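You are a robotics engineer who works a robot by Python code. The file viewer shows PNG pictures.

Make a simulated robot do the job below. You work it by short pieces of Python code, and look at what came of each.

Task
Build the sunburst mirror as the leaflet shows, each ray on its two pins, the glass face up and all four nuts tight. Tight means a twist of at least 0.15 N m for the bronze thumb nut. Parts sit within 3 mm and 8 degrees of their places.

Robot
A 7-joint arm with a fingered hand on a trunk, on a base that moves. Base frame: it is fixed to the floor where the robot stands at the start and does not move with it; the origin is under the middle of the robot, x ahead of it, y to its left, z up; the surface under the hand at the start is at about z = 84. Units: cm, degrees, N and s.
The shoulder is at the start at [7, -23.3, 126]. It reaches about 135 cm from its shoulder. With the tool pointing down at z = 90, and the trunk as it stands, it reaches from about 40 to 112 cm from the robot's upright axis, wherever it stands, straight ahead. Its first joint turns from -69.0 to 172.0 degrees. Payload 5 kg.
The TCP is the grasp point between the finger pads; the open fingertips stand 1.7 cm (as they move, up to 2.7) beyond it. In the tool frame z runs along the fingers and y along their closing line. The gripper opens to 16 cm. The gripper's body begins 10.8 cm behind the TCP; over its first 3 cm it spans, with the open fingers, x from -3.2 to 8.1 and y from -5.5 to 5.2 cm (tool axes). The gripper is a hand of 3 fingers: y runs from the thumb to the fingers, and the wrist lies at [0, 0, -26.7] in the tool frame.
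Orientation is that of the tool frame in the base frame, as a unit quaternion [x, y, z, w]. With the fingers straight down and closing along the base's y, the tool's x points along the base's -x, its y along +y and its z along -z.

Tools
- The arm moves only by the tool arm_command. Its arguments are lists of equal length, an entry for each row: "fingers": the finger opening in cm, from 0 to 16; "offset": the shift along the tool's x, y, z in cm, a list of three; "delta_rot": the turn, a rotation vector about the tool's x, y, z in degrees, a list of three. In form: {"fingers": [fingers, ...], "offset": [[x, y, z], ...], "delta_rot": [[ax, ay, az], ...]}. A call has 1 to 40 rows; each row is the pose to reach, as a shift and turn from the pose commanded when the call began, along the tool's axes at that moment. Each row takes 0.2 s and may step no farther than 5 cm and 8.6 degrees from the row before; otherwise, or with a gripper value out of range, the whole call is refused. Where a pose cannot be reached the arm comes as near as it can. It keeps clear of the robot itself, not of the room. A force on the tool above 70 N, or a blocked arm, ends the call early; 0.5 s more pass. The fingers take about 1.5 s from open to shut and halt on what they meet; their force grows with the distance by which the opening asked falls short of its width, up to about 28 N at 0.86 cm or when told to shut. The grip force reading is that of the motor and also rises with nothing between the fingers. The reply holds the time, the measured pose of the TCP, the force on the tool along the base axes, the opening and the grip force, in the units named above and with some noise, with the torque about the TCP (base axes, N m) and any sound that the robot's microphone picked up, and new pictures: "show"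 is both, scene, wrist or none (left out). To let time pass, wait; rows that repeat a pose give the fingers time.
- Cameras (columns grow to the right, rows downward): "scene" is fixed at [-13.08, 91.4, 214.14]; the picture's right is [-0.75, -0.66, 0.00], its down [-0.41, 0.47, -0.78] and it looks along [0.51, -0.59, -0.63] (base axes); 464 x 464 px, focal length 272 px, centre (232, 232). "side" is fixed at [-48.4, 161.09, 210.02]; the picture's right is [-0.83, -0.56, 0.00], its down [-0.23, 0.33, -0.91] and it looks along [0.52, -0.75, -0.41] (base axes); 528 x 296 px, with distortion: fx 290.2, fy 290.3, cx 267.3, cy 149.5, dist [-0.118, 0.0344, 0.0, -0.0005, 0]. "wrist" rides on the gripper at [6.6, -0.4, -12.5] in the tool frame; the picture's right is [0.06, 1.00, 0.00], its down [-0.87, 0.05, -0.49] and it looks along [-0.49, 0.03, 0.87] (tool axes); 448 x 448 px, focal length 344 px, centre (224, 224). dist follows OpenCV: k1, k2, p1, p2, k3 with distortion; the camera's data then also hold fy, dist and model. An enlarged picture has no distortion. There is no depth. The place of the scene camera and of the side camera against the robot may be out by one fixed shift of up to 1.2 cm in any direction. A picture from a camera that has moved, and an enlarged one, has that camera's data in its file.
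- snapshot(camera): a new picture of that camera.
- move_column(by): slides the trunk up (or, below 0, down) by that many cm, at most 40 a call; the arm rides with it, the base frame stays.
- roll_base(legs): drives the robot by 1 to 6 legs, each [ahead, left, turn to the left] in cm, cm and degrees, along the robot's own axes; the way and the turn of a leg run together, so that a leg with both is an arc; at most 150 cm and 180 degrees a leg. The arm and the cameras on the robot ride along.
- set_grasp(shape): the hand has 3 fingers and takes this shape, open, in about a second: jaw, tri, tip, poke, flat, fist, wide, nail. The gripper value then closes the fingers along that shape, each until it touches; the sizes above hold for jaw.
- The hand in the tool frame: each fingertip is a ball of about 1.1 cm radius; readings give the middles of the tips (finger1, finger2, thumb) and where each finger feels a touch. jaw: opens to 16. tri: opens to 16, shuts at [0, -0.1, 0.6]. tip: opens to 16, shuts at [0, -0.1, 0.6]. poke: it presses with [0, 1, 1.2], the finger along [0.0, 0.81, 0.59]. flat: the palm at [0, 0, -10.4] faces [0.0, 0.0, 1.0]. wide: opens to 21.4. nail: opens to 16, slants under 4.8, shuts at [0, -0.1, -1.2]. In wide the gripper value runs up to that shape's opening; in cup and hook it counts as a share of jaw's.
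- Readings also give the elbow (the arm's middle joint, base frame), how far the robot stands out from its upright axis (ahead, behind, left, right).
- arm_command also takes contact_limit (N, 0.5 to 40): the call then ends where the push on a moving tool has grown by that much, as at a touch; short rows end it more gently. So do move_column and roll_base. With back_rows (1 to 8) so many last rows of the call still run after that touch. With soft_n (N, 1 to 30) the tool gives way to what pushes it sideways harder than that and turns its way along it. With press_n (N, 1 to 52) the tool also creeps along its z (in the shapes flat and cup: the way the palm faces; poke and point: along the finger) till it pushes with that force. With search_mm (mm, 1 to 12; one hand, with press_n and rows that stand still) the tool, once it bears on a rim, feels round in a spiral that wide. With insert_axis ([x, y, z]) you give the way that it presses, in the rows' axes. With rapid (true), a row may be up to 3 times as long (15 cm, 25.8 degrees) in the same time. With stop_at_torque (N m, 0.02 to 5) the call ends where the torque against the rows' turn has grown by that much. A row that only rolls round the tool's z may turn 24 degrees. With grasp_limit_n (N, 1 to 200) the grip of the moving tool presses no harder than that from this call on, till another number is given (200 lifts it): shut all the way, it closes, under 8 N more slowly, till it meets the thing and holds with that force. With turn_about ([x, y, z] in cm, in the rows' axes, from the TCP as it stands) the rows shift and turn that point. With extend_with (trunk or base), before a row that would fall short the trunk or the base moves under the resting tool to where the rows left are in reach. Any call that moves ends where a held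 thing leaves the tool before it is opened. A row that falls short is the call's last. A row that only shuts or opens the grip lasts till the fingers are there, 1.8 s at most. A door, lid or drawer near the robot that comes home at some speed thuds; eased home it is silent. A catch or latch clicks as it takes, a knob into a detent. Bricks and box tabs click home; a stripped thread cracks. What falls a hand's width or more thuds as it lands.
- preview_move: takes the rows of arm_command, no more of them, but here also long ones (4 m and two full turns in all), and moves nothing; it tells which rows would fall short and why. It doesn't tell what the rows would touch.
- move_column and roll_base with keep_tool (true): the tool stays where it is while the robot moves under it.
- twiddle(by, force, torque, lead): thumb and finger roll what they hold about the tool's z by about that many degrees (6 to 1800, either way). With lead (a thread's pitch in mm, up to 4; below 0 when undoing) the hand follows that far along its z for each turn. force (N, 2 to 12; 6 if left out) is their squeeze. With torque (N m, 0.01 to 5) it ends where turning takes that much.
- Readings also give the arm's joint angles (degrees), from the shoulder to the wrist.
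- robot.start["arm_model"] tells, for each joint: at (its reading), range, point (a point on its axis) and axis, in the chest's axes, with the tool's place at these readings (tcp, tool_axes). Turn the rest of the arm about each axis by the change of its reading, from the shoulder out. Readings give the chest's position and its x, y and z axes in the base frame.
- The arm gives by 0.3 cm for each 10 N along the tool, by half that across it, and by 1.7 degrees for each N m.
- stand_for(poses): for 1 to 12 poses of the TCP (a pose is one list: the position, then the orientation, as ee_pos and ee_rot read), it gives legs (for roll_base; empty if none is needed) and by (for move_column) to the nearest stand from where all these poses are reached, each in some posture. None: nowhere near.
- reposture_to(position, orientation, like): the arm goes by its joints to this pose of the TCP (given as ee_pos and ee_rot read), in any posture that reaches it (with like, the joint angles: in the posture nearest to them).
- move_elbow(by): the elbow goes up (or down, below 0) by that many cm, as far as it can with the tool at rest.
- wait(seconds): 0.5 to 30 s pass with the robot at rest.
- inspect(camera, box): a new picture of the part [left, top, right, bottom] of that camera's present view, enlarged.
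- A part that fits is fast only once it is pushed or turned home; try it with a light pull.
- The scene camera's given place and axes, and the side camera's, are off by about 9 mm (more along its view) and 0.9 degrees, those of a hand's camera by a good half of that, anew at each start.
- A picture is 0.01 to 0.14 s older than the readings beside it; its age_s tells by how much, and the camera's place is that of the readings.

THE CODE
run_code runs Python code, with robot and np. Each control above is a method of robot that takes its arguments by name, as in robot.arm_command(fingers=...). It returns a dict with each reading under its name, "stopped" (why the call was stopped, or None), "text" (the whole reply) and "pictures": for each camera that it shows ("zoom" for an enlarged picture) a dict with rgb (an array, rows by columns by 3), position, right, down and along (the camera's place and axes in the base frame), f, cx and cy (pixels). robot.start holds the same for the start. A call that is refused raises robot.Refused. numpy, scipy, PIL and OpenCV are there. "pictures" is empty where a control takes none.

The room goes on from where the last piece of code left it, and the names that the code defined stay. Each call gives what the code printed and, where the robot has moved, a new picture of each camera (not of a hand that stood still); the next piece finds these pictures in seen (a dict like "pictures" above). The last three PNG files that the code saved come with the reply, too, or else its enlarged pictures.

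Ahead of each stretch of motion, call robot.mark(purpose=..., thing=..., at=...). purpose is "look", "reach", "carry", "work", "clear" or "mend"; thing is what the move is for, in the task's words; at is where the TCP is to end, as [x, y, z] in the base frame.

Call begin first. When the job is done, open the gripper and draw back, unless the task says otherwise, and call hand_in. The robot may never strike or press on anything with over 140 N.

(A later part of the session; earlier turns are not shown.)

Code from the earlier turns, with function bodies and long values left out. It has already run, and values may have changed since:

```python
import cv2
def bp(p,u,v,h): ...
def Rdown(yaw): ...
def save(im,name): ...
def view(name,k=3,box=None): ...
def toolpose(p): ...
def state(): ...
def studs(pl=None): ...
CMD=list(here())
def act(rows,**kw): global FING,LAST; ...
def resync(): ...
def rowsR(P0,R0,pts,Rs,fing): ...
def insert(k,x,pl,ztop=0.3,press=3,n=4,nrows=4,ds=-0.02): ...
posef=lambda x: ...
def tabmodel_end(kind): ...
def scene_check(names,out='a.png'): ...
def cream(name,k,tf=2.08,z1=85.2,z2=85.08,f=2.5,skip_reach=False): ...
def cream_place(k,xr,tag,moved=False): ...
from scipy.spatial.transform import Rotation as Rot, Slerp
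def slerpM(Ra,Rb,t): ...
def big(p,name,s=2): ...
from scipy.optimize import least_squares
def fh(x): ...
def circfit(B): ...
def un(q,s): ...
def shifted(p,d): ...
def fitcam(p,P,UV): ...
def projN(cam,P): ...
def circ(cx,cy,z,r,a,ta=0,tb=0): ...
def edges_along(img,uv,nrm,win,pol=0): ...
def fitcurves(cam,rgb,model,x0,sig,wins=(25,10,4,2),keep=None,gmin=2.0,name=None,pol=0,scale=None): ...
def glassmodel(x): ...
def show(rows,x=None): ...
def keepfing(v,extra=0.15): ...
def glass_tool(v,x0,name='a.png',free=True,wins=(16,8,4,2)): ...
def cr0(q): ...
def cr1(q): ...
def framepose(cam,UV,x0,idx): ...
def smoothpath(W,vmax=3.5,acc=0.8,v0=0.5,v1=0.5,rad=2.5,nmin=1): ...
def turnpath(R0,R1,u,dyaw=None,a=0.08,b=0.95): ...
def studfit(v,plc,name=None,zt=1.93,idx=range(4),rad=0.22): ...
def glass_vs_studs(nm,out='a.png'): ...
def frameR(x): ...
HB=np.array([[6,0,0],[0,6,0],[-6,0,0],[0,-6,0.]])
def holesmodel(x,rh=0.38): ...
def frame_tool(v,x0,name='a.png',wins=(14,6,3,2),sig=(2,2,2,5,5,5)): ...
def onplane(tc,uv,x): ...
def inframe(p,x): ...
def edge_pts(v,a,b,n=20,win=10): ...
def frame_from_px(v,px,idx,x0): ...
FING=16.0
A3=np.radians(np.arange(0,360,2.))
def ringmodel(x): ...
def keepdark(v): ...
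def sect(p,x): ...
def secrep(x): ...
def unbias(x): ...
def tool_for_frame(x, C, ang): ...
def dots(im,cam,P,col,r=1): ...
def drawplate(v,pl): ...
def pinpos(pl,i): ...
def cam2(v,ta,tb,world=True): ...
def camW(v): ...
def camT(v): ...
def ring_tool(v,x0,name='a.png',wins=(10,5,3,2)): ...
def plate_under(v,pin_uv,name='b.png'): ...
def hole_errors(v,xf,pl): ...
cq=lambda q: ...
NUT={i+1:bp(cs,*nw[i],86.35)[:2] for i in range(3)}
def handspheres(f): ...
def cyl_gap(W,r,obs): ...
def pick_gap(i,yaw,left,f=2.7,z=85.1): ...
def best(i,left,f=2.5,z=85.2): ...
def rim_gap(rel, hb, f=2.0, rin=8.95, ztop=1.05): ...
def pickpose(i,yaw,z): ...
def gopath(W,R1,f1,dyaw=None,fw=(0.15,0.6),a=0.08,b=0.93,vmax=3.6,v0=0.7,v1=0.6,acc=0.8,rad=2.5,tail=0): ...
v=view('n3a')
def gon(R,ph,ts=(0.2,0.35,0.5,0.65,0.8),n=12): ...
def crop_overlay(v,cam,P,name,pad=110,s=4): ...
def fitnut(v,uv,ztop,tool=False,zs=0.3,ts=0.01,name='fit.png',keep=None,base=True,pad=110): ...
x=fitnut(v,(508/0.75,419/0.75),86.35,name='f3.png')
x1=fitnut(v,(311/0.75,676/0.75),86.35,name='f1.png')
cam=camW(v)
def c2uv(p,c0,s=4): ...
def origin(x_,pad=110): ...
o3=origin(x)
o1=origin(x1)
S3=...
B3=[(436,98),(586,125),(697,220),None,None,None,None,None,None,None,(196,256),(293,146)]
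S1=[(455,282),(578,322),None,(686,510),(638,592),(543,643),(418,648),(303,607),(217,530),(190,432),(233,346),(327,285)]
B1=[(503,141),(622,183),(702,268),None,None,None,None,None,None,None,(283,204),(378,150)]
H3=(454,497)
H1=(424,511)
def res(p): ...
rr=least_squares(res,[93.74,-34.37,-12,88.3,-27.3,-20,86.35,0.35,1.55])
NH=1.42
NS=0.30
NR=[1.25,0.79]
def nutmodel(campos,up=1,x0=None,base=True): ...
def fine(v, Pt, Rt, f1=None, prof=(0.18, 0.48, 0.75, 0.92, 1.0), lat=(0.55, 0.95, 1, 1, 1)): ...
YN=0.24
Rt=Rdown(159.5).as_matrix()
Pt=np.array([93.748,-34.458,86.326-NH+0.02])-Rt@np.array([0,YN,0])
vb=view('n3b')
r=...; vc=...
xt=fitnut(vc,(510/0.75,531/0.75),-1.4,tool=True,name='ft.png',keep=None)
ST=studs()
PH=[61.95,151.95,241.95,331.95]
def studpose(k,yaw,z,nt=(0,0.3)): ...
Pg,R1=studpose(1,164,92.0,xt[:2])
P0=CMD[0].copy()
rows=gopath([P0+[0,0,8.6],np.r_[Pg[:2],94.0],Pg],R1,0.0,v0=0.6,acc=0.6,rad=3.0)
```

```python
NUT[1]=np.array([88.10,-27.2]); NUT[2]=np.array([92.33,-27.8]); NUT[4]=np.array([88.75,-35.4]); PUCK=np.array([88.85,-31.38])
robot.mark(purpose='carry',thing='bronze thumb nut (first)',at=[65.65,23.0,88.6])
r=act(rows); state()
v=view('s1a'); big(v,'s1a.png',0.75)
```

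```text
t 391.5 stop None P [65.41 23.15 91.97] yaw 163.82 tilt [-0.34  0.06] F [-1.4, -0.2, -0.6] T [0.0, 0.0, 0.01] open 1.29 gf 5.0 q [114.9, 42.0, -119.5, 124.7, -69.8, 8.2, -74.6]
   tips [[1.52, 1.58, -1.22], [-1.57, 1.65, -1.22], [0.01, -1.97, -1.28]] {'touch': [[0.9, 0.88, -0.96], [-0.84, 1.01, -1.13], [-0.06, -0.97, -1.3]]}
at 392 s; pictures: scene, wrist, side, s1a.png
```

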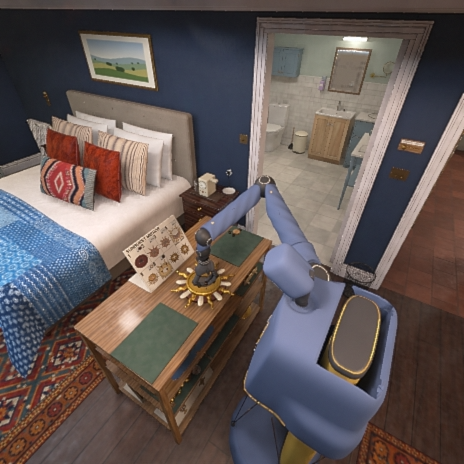

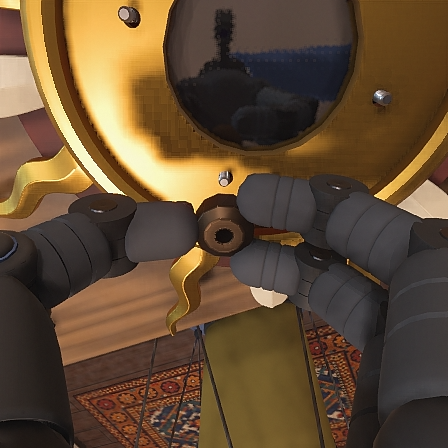

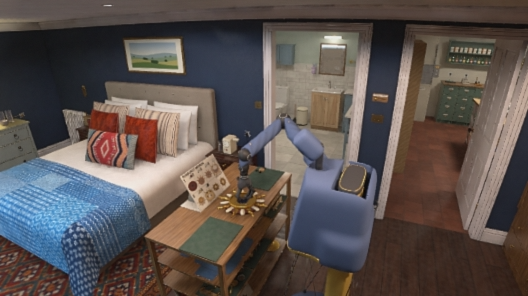

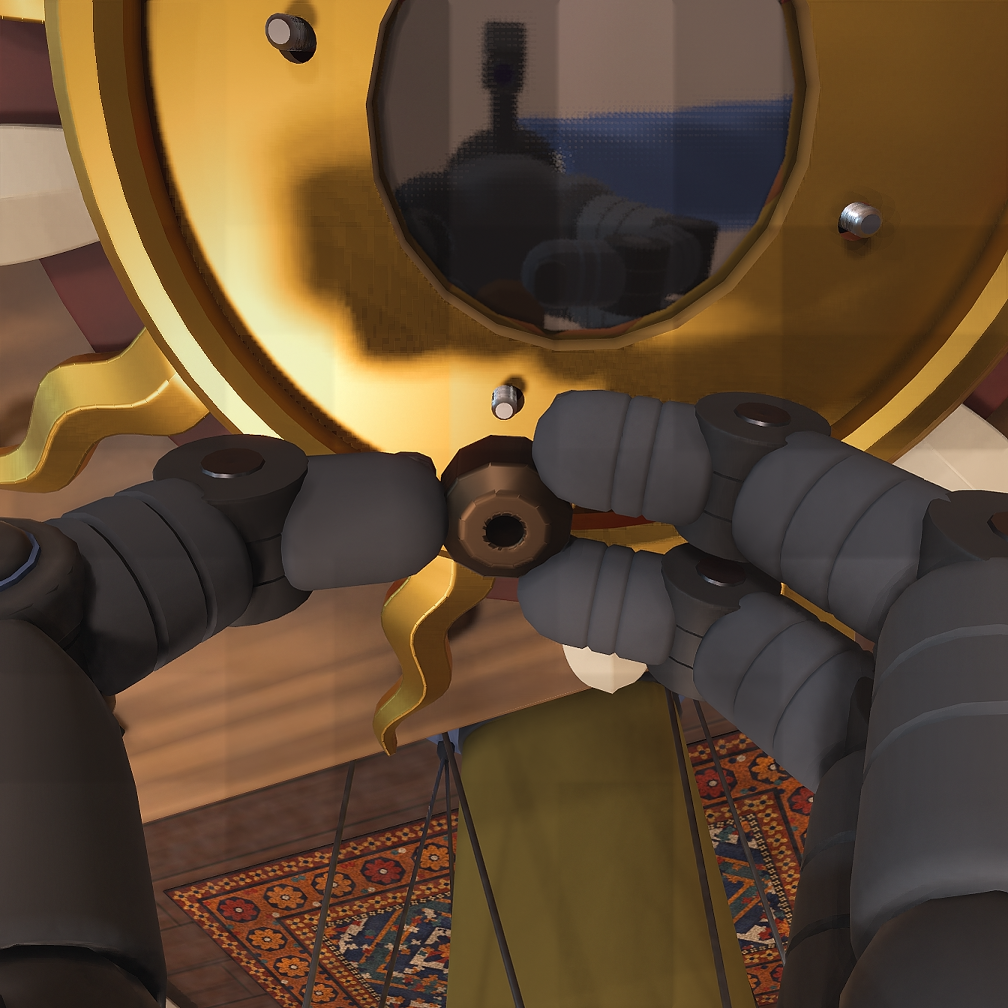

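```python
def crop(v,uv,name=None,pad=30,s=12,g=1.0):
    u_,w_=int(uv[0]),int(uv[1]); cr=v['rgb'][max(w_-pad,0):w_+pad,max(u_-pad,0):u_+pad]
    cr=(255*(cr/255.)**g).astype(np.uint8); cr=cv2.resize(cr,None,fx=s,fy=s,interpolation=cv2.INTER_CUBIC)
    if name: save(cr,name)
    return cr
def fitstuds(v,guess,name='studs.png',zt=88.7):
    # guess: {k:(u,v)} of stud tops in the 1344 px view; returns refined centres
    cam=camW(v); out={}; ims=[]
    for k,uv in guess.items():
        c=bp(cam,uv[0],uv[1],zt)
        def m(x):
            a=np.radians(np.arange(0,360,10)); return np.c_[x[0]+x[2]*np.cos(a),x[1]+x[2]*np.sin(a),0*a+zt],np.c_[x[0]+x[2]*np.cos(a+.02),x[1]+x[2]*np.sin(a+.02),0*a+zt]
        x=fitcurves(cam,v['rgb'],m,[c[0],c[1],0.2],[1,1,0.01],wins=(4,3,2),gmin=0.8)
        out[k]=projN(cam,np.array([[x[0],x[1],zt]]))[0]
        u_,w_=int(uv[0]),int(uv[1]); cr=crop(v,uv,pad=28,s=7)
        for a_,b_ in projN(cam,m(x)[0])[::2]: cv2.circle(cr,(int((a_-u_+28.5)*7),int((b_-w_+28.5)*7)),2,(255,0,0),-1)
        ims.append(cv2.resize(cr,(392,392)))
    save(np.hstack(ims),name); return out
def studs_pose(v,UV,level=0.3):
    # pose of the stud square (centre, top z, phase, tilt) in the base frame as this view reads it
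    cam=camW(v); ks=list(UV)
    def pts(x):
        a=np.radians(np.array(PH)+x[3]); p=np.c_[6*np.cos(a),6*np.sin(a),0*a]
        return p@Rot.from_rotvec([x[4],x[5],0],degrees=True).as_matrix().T+x[:3]
    f=lambda x:np.r_[((projN(cam,pts(x)[ks])-np.array([UV[k] for k in ks]))/0.7).ravel(),x[4:6]/level,(x[2]-88.7)/0.3,x[3]/1.0]
    r_=least_squares(f,[70.86,19.93,88.7,0,0,0]); print('square',r_.x.round(3),'res',(r_.fun[:2*len(ks)]*0.7).round(1))
    return pts(r_.x),r_.x
UV=fitstuds(v,{1:(505/0.75,410/0.75),0:(279/0.75,32/0.75),2:(867/0.75,221/0.75)})
SP,xs=studs_pose(v,UV); P0,R0=toolpose(v)
s_t=R0.T@(bp(camW(v),*UV[1],SP[1,2])-P0); print('stud in tool',s_t.round(3),SP[1].round(3))
def keepnut(v):
    # leave out outline points hidden by the fingertips
    cam=camT(v); tips=v['tips']
    def k(P,uv):
        ok=np.ones(len(P),bool)
        for T,r_ in zip(tips,(1.2,1.2,1.35)):
            d=P-cam['position']; L=np.linalg.norm(d,axis=1); d=d/L[:,None]; t=(d@(T-cam['position'])); dist=np.linalg.norm(cam['position']+d*t[:,None]-T,axis=1)
            ok&=~((dist<r_)&(t<L+0.6))
        return ok
    return k
xt=fitnut(v,(502/0.75,531/0.75),-1.37,tool=True,zs=0.05,ts=3,name='ft.png',keep=keepnut(v))
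xt0=fitnut(vc,(510/0.75,531/0.75),-1.37,tool=True,zs=0.05,ts=3,name='ft0.png',keep=keepnut(vc))
```

```text
fit [65.728 22.932  0.196] n 36 med 0.1 inl 36
fit [73.831 25.382  0.196] n 36 med 0.05 inl 36
fit [68.177 14.82   0.197] n 36 med 0.32 inl 34
square [71.003 20.101 88.671 -0.114 -0.058  0.005] res [ 0.1  0.1 -0.  -0.1 -0.1  0. ]
stud in tool [0.369 0.117 3.295] [65.713 22.933 88.669]
fit [ 0.047  0.188 -1.463 14.734  1.816  0.595] n 88 med 0.25 inl 75
fit [ 0.095  0.267 -1.536 15.631  2.39  -1.709] n 86 med 0.31 inl 69
at 392 s; pictures: studs.png, ft.png, ft0.png
```

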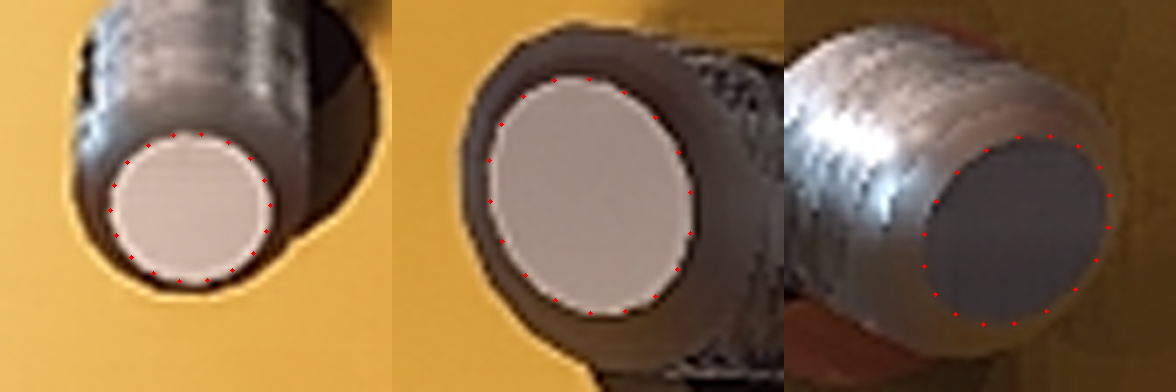

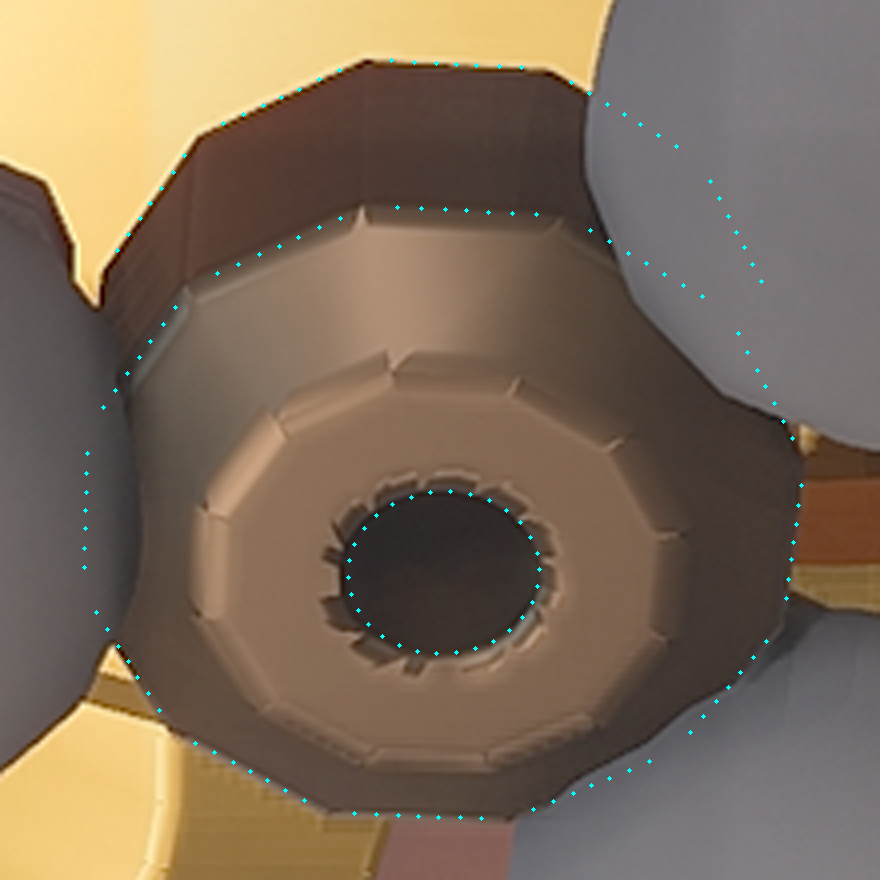

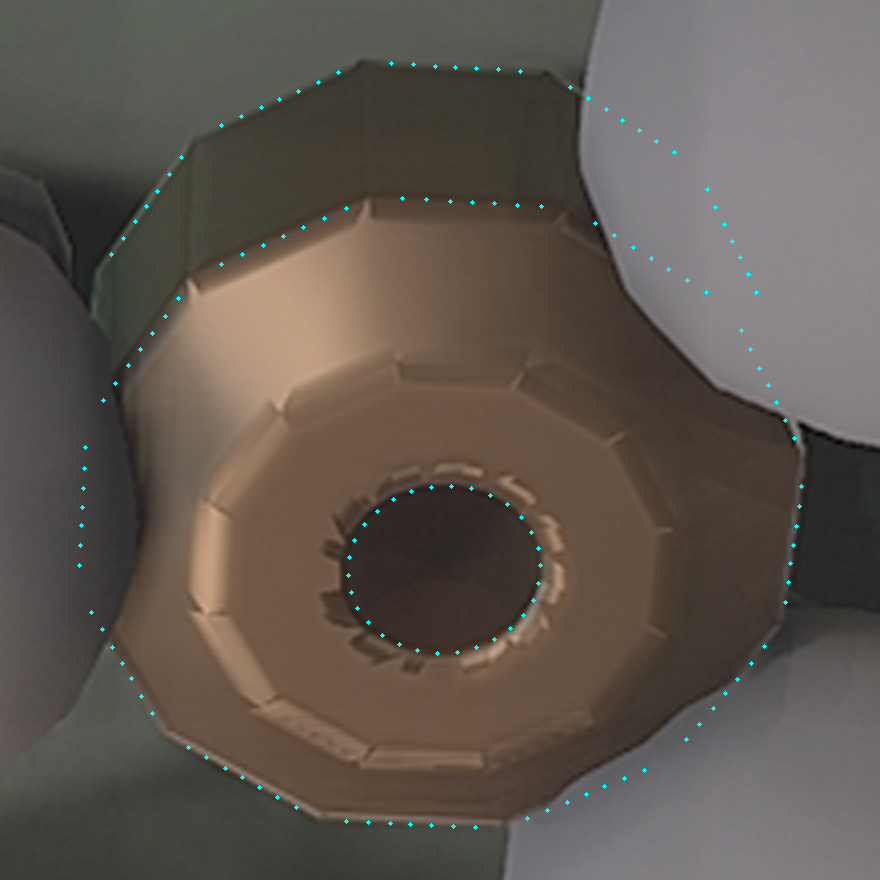

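```python
def seatrows(v,stud_t,nb,over=0.35):
    d=np.array(stud_t)-np.array(nb); D=d[2]
    zs=[0.2*D,0.48*D,0.72*D,D-0.45,D-0.2,D-0.05]+list(D+np.arange(0.08,over+1e-6,0.09)); ls=[0.5,0.9]+[1]*(len(zs)-2)
    P0,R0=toolpose(v); dn=R0.T@np.array([0,0,-1.]); lat=d-dn*(d@dn)
    return dict(fingers=[FING]*len(zs),offset=[[round(float(a),3) for a in lat*l+dn*z] for z,l in zip(zs,ls)],delta_rot=[[0,0,0]]*len(zs))
rows=seatrows(v,s_t,[0.03,0.15,0.0]); print(rows['offset'])
r=act(rows,contact_limit=3); print(r['text'])
v2=view('s1b'); big(v2,'s1b.png',0.75)
```

```text
[[0.164, -0.016, 0.658], [0.297, -0.029, 1.58], [0.334, -0.032, 2.37], [0.336, -0.032, 2.843], [0.338, -0.033, 3.093], [0.339, -0.033, 3.243], [0.339, -0.033, 3.373], [0.34, -0.033, 3.463], [0.341, -0.033, 3.553], [0.341, -0.033, 3.643]]
t: 394.6
ee_pos: [65.66, 23.01, 88.66]
ee_rot: [0.99, -0.141, -0.002, 0.0]
ft_force: [-0.1, 0.6, -0.2]
wrist_torque: [0.01, -0.03, 0.03]
opening: 1.27
grasp_force: 5.6
shape: nail
fingertips: [[1.52, 1.58, -1.22], [-1.57, 1.65, -1.22], [-0.01, -1.9, -1.35]]
touch: [[1.05, 0.91, -0.99], [-0.77, 1.06, -1.21], [-0.09, -1.04, -1.36]]
joint angles: [111.8, 41.8, -120.3, 123.5, -68.6, 5.2, -75.5]
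elbow: [58.09, -16.03, 140.26]
joints allow a turn about the tool's z of: [250.0, -100.0]
trunk travel left (down, up): [-64.7, 29.3]
robot x, y, heading: [0.34, 32.71, 9.9]
stands out: [71.5, 28.0, 28.0, 68.4]
chest position: [0.72, 32.6, 125.53]
chest axes: [[0.9849, 0.1732, -0.0043], [-0.1732, 0.9849, 0.004], [0.0049, -0.0032, 1.0]]
stopped in row 10: the force on the tool changed by as much as was asked; the commanded pose now lies on the row's line, as far along as the tool got
at 395 s; pictures: scene, wrist, side, s1b.png
```

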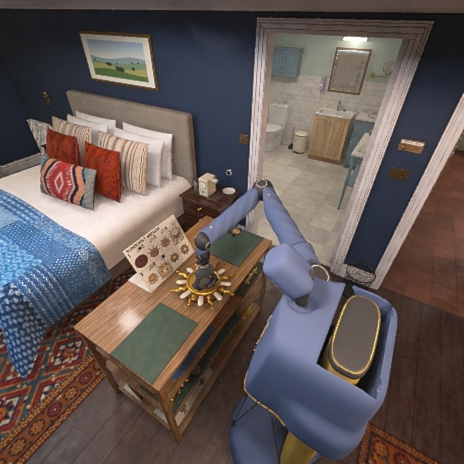

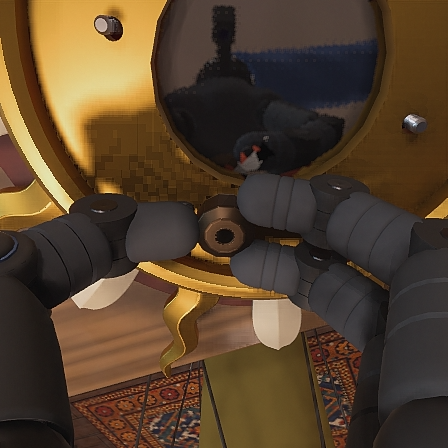

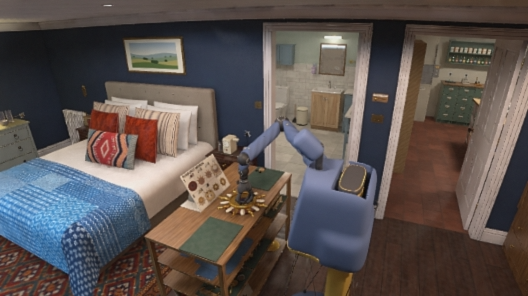

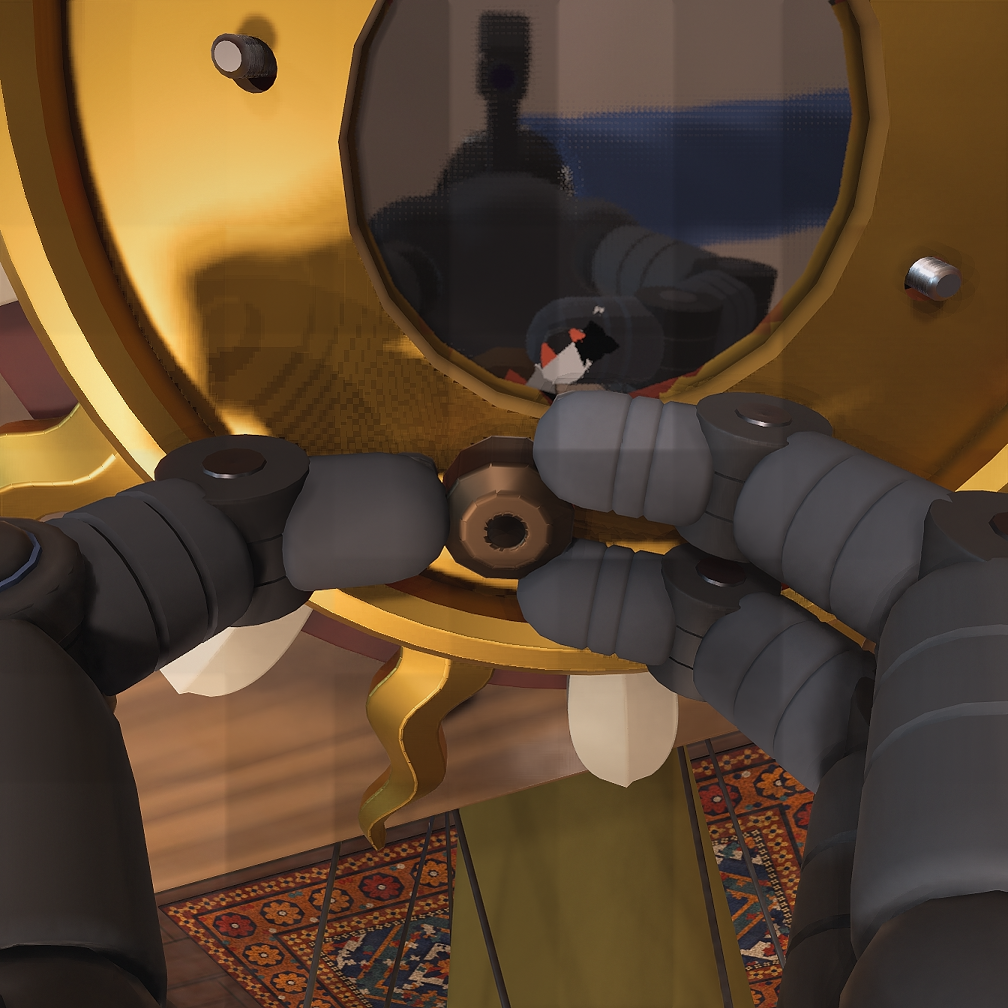

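```python
def square_tool(v,guess,name='studs.png',level=0.25):
    UV=fitstuds(v,guess,name); SP,xs=studs_pose(v,UV,level); P0,R0=toolpose(v)
    return (SP-P0)@R0,xs
Stl,xs=square_tool(v2,{0:(229/0.75,56/0.75),2:(948/0.75,284/0.75)}); print(Stl[1].round(3))
xt=fitnut(v2,(505/0.75,531/0.75),-1.42,tool=True,zs=0.05,ts=3,name='ft.png',keep=keepnut(v2))
def nutbase(xt): return xt[:3]+Rot.from_rotvec([xt[4],xt[5],0],degrees=True).as_matrix()@[0,0,NH]
print(nutbase(xt).round(3))
```

```text
fit [73.767 25.176  0.198] n 36 med 0.08 inl 36
fit [68.094 14.523  0.2  ] n 36 med 0.16 inl 36
square [70.942 19.857 88.775  0.015 -0.002  0.001] res [ 0.  0. -0. -0.]
[-0.052  0.199 -0.051]
fit [-0.013  0.216 -1.433 14.404  1.504  0.842] n 85 med 0.33 inl 63
[ 0.007  0.178 -0.014]
at 395 s; pictures: studs.png, ft.png
```

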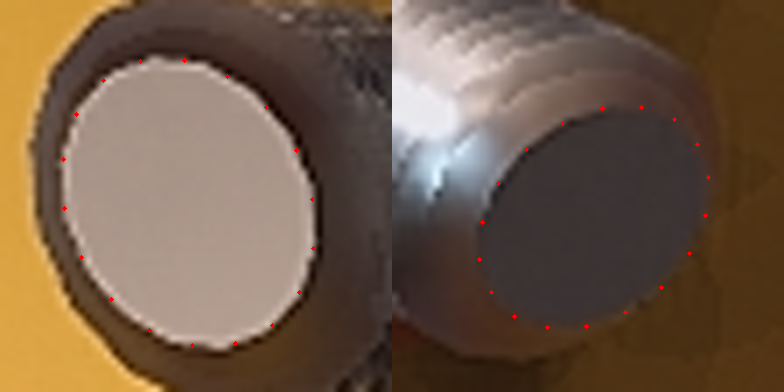

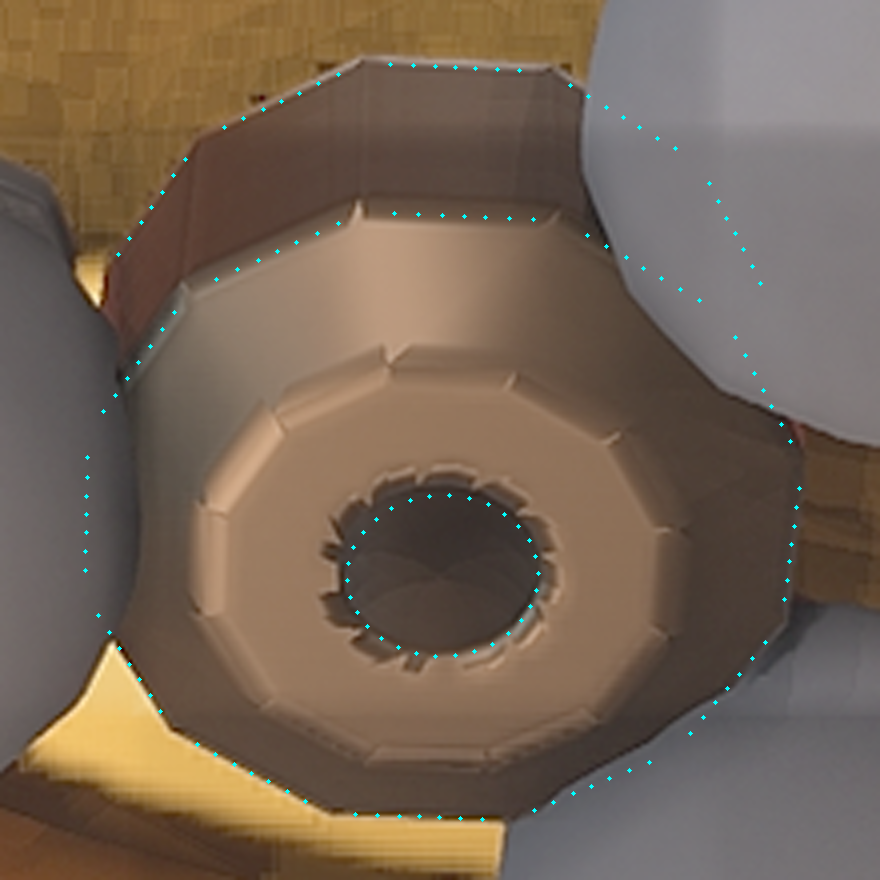

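```python
robot.mark(purpose='work',thing='bronze thumb nut (first)',at=[65.66,23.01,88.3])
r=act(dict(fingers=[0,0],offset=[[0,0,0]]*2,delta_rot=[[0,0,0]]*2),press_n=3); print(r['text'])
v3=view('s1c'); Stl,xs=square_tool(v3,{0:(229/0.75,56/0.75),2:(948/0.75,284/0.75)}); print('stud',Stl[1].round(3))
xt=fitnut(v3,(505/0.75,531/0.75),-1.42,tool=True,zs=0.05,ts=3,name='ft.png',keep=keepnut(v3)); print('nut base',nutbase(xt).round(3))
```

```text
t: 395.2
ee_pos: [65.79, 22.99, 88.47]
ee_rot: [0.99, -0.141, -0.002, 0.0]
ft_force: [-0.4, -0.2, 3.0]
mean force: [0.49, -0.02, 0.72]
wrist_torque: [0.01, 0.02, 0.01]
opening: 1.32
grasp_force: 5.4
shape: nail
fingertips: [[1.52, 1.58, -1.22], [-1.57, 1.65, -1.22], [-0.01, -1.9, -1.35]]
touch: [[1.07, 0.84, -1.2], [-0.83, 1.04, -1.23], [-0.09, -0.96, -1.37]]
joint angles: [111.7, 41.8, -120.2, 123.5, -68.6, 5.1, -75.5]
elbow: [58.26, -16.06, 140.47]
joints allow a turn about the tool's z of: [250.0, -100.0]
trunk travel left (down, up): [-64.7, 29.3]
robot x, y, heading: [0.34, 32.71, 9.9]
stands out: [71.5, 28.0, 28.0, 68.4]
chest position: [0.69, 32.6, 125.53]
chest axes: [[0.9849, 0.1732, -0.0041], [-0.1732, 0.9849, 0.004], [0.0047, -0.0032, 1.0]]
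fit [73.707 25.194  0.197] n 36 med 0.11 inl 36
fit [68.066 14.601  0.197] n 36 med 0.14 inl 36
square [70.886 19.898 88.701  0.015  0.    -0.   ] res [ 0. -0. -0.  0.]
stud [-0.017  0.182 -0.107]
fit [ 0.005  0.223 -1.486 14.229  1.783 -1.031] n 87 med 0.37 inl 65
nut base [-0.021  0.179 -0.067]
at 395 s; pictures: scene, wrist, side, studs.png, ft.png
```

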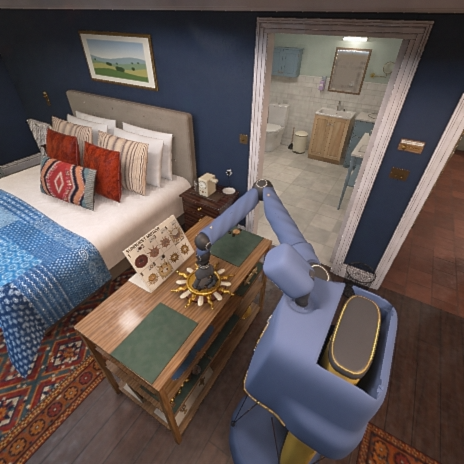

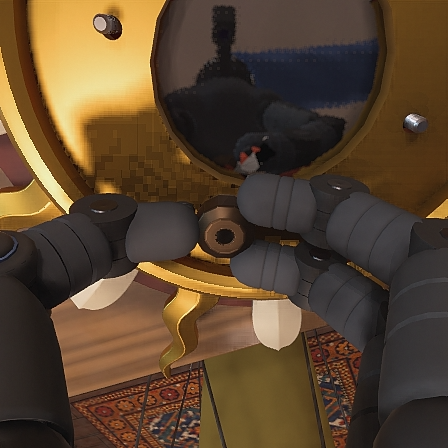

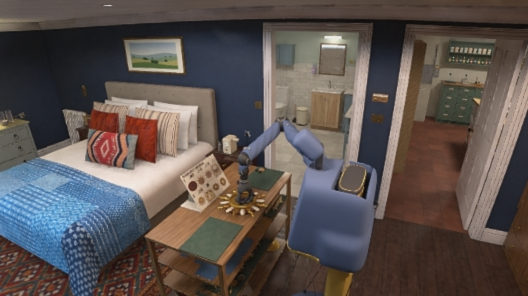

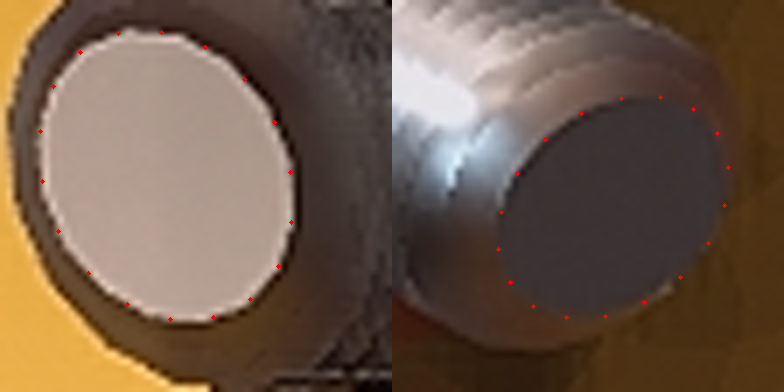

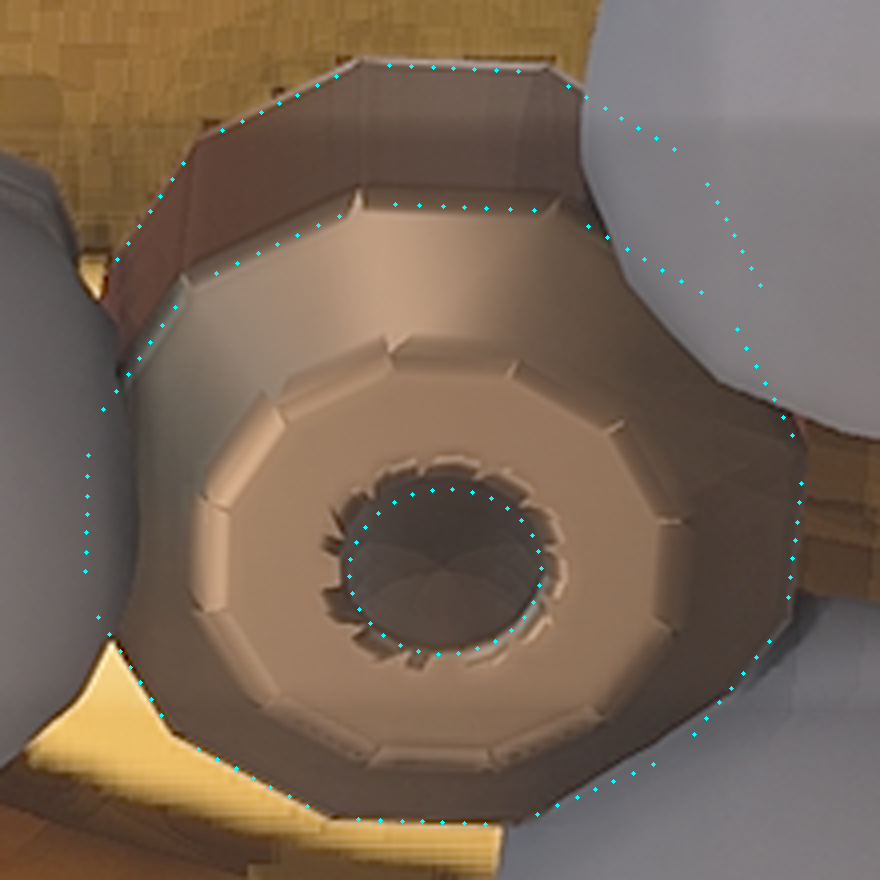

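```python
r=robot.twiddle(by=360,lead=1.0,torque=0.2); LAST=r; print(r['text']); resync()
v4=view('s1d'); big(v4,'s1d.png',0.75)
```

```text
t: 413.8
ee_pos: [65.42, 22.74, 88.49]
ee_rot: [0.138, 0.99, 0.001, 0.0]
ft_force: [-0.3, 0.2, -0.3]
mean force: [-0.6, -0.25, -0.04]
wrist_torque: [0.03, -0.04, 0.0]
opening: 2.03
grasp_force: 0.1
shape: nail
fingertips: [[1.56, 2.1, -1.16], [-1.52, 2.1, -1.13], [0.01, -2.28, -1.31]]
joint angles: [96.7, 46.0, -99.4, 123.2, -83.7, 1.1, 102.7]
elbow: [58.4, -18.66, 129.95]
trunk travel left (down, up): [-64.7, 29.3]
robot x, y, heading: [0.34, 32.71, 9.9]
stands out: [68.8, 28.0, 28.0, 70.2]
chest position: [0.77, 32.67, 125.46]
chest axes: [[0.9849, 0.1732, -0.0042], [-0.1732, 0.9849, 0.0041], [0.0049, -0.0034, 1.0]]
fingers rolled: 360.0
strokes: 3
at 414 s; pictures: scene, wrist, side, s1d.png
```

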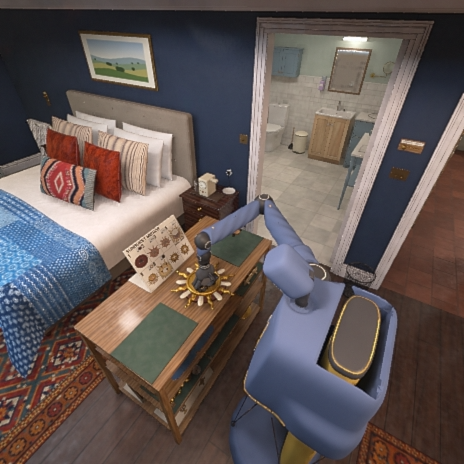

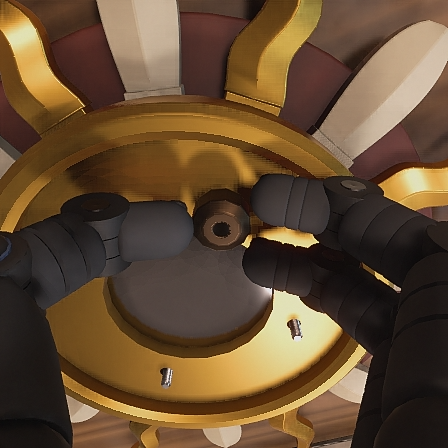

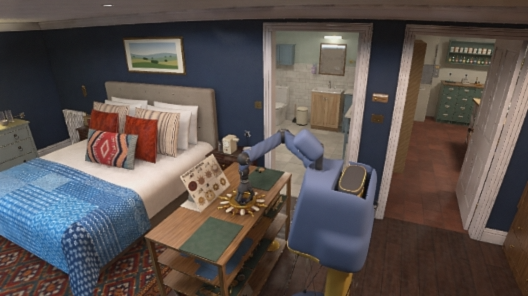

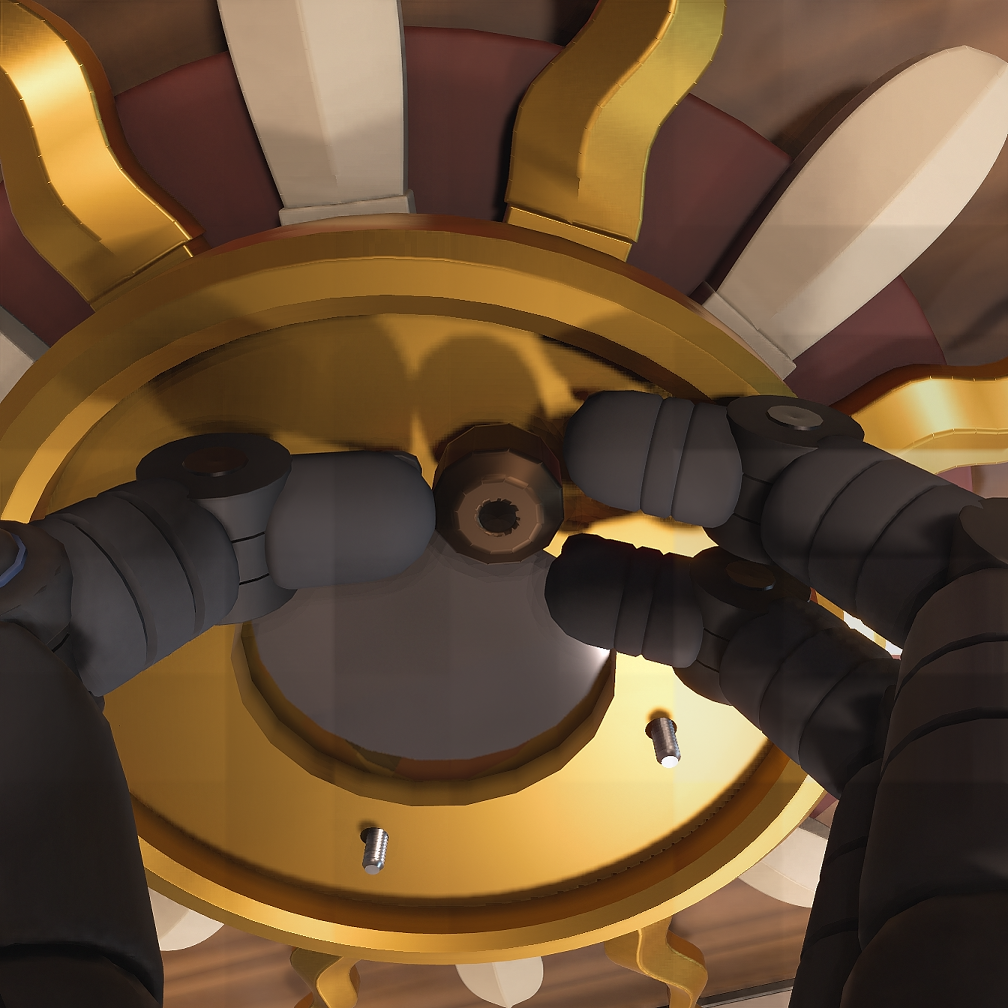

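```python
UV=fitstuds(v4,{3:(373/0.75,869/0.75),2:(669/0.75,761/0.75)} if False else {3:(373/0.75,869/0.75),2:(669/0.75,761/0.75)})
cam=camW(v4)
for k in UV: print(k,bp(cam,*UV[k],88.7).round(2))
print(ST)
xt=fitnut(v4,(499/0.75,516/0.75),-1.2,tool=True,zs=0.3,ts=0.3,name='ft.png',keep=keepnut(v4)); print(nutbase(xt).round(3))
```

```text
fit [76.03  17.214  0.197] n 36 med 0.09 inl 35
fit [73.545 25.364  0.199] n 36 med 0.08 inl 36
3 [76.03 17.21 88.7 ]
2 [73.55 25.36 88.7 ]
[[73.681 25.225]
 [65.565 22.751]
 [68.039 14.635]
 [76.155 17.109]]
fit [ 0.092  0.032 -1.13   5.044 -0.062  2.827] n 135 med 0.53 inl 90
[0.162 0.034 0.289]
at 414 s; pictures: studs.png, ft.png
```

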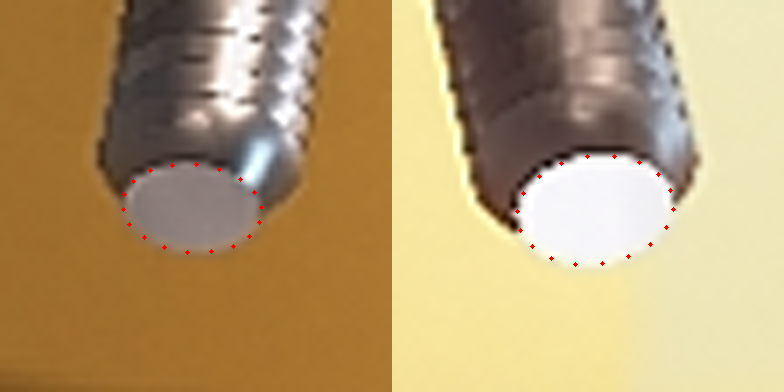

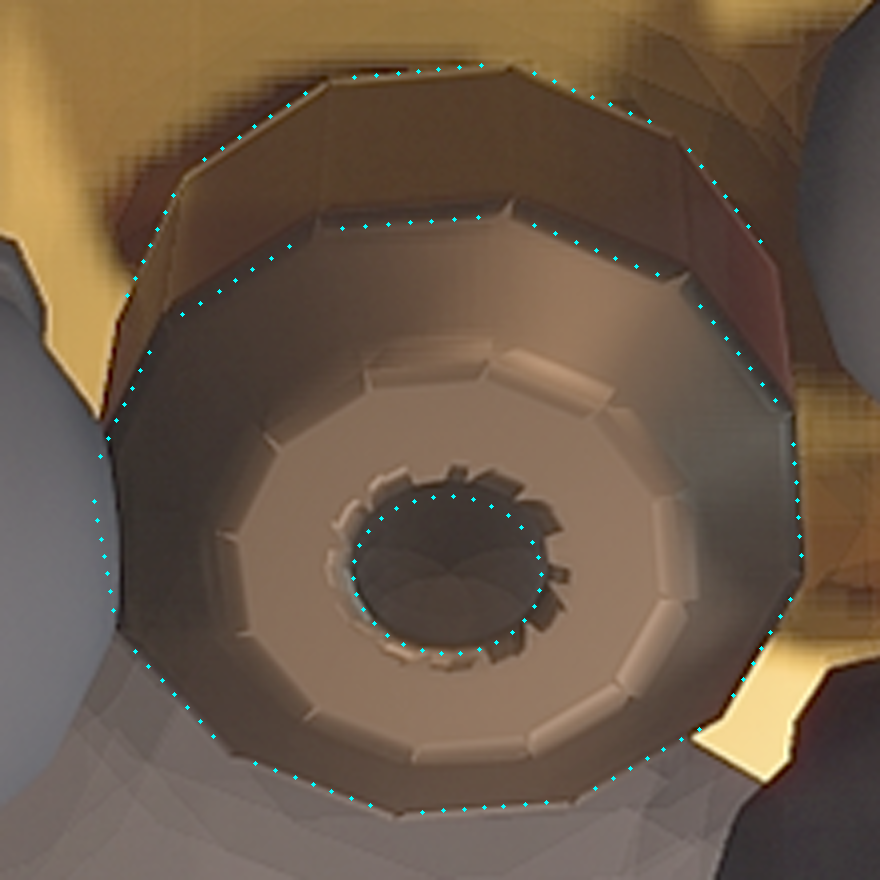

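```python
Stl,xs=square_tool(v4,{3:(373/0.75,869/0.75),0:(669/0.75,761/0.75)}); print('stud',Stl[1].round(3))
print(HB)
def depth_on_axis(v,xt,stud_t):
    # slide the fitted nut top along its ray till it lies over the stud
    c=camT(v)['position']; d=xt[:3]-c; t=(stud_t[0]-c[0])/d[0]; return c+t*d
print(depth_on_axis(v4,xt,Stl[1]).round(3))
```

```text
fit [76.03  17.214  0.197] n 36 med 0.09 inl 35
fit [73.545 25.364  0.199] n 36 med 0.08 inl 36
square [70.665 20.065 88.752  0.    -0.004 -0.004] res [ 0. -0. -0.  0.]
stud [ 0.232  0.035 -0.164]
[[ 6.  0.  0.]
 [ 0.  6.  0.]
 [-6.  0.  0.]
 [ 0. -6.  0.]]
[ 0.232  0.026 -1.367]
at 414 s; pictures: studs.png
```

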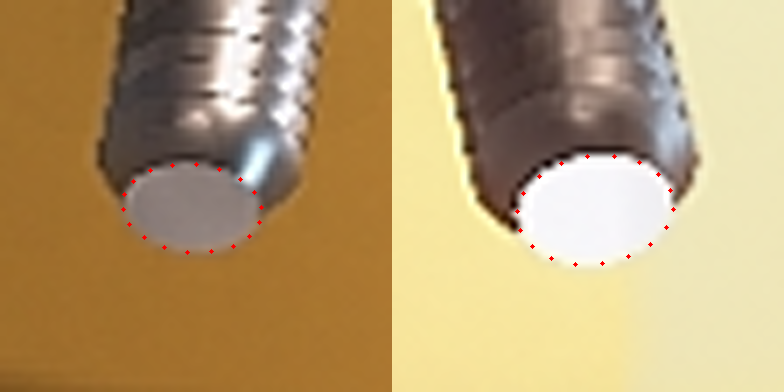

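```python
print(A3[:3],len(A3))
def rimmodel_f(x):
    # x: centre of the frame floor (3), tilt about x,y ; tool frame
    Rf=Rot.from_rotvec([x[3],x[4],0],degrees=True).as_matrix(); a=np.radians(np.arange(0,360,2.5)); out=[];outq=[]
    for r_,h in ((9.91,1.04),(9.31,1.05)):
        out.append(np.stack([r_*np.cos(a),r_*np.sin(a),-h+0*a],1)@Rf.T+x[:3]); outq.append(np.stack([r_*np.cos(a+.004),r_*np.sin(a+.004),-h+0*a],1)@Rf.T+x[:3])
    return np.concatenate(out),np.concatenate(outq)
def rimfit(v,c0,name):
    P0,R0=toolpose(v); dn=R0.T@np.array([0,0,-1.]); t0=[-np.degrees(dn[1]),np.degrees(dn[0])]
    return fitcurves(camT(v),v['rgb'],rimmodel_f,np.r_[c0,t0],[1,1,1,0.4,0.4],wins=(8,5,3,2),name=name,keep=keepdark(v),gmin=1.0)
St3,_=square_tool(v3,{0:(229/0.75,56/0.75),2:(948/0.75,284/0.75)},name='tmp.png')
f3=rimfit(v3,St3.mean(0)+[0,0,0.87],'r3.png'); print(St3.mean(0))
f4=rimfit(v4,Stl.mean(0)+[0,0,0.87],'r4.png'); print(Stl.mean(0))
St1,_=square_tool(v,{1:(505/0.75,410/0.75),0:(279/0.75,32/0.75),2:(867/0.75,221/0.75)},name='tmp.png')
f1=rimfit(v,St1.mean(0)+[0,0,0.87],'r1.png'); print(St1.mean(0))
import os; os.remove('tmp.png')
```

```text
[0.    0.035 0.07 ] 180
fit [73.707 25.194  0.197] n 36 med 0.11 inl 36
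fit [68.066 14.601  0.197] n 36 med 0.14 inl 36
square [70.886 19.898 88.701  0.015  0.    -0.   ] res [ 0. -0. -0.  0.]
fit [ 5.762  1.51   0.721 -0.082  0.139] n 51 med 0.2 inl 51
[ 5.852  1.428 -0.135]
fit [-5.479 -1.322  0.681  0.079 -0.051] n 169 med 0.24 inl 158
[-5.632 -1.236 -0.167]
fit [65.728 22.932  0.196] n 36 med 0.1 inl 36
fit [73.831 25.382  0.196] n 36 med 0.05 inl 36
fit [68.177 14.82   0.197] n 36 med 0.32 inl 34
square [71.003 20.101 88.671 -0.115 -0.046  0.002] res [ 0.2  0.1 -0.  -0.1 -0.1  0. ]
fit [ 6.133  1.453  4.105 -0.049  0.414] n 65 med 0.18 inl 61
[6.237 1.366 3.258]
at 414 s; pictures: r3.png, r4.png, r1.png
```

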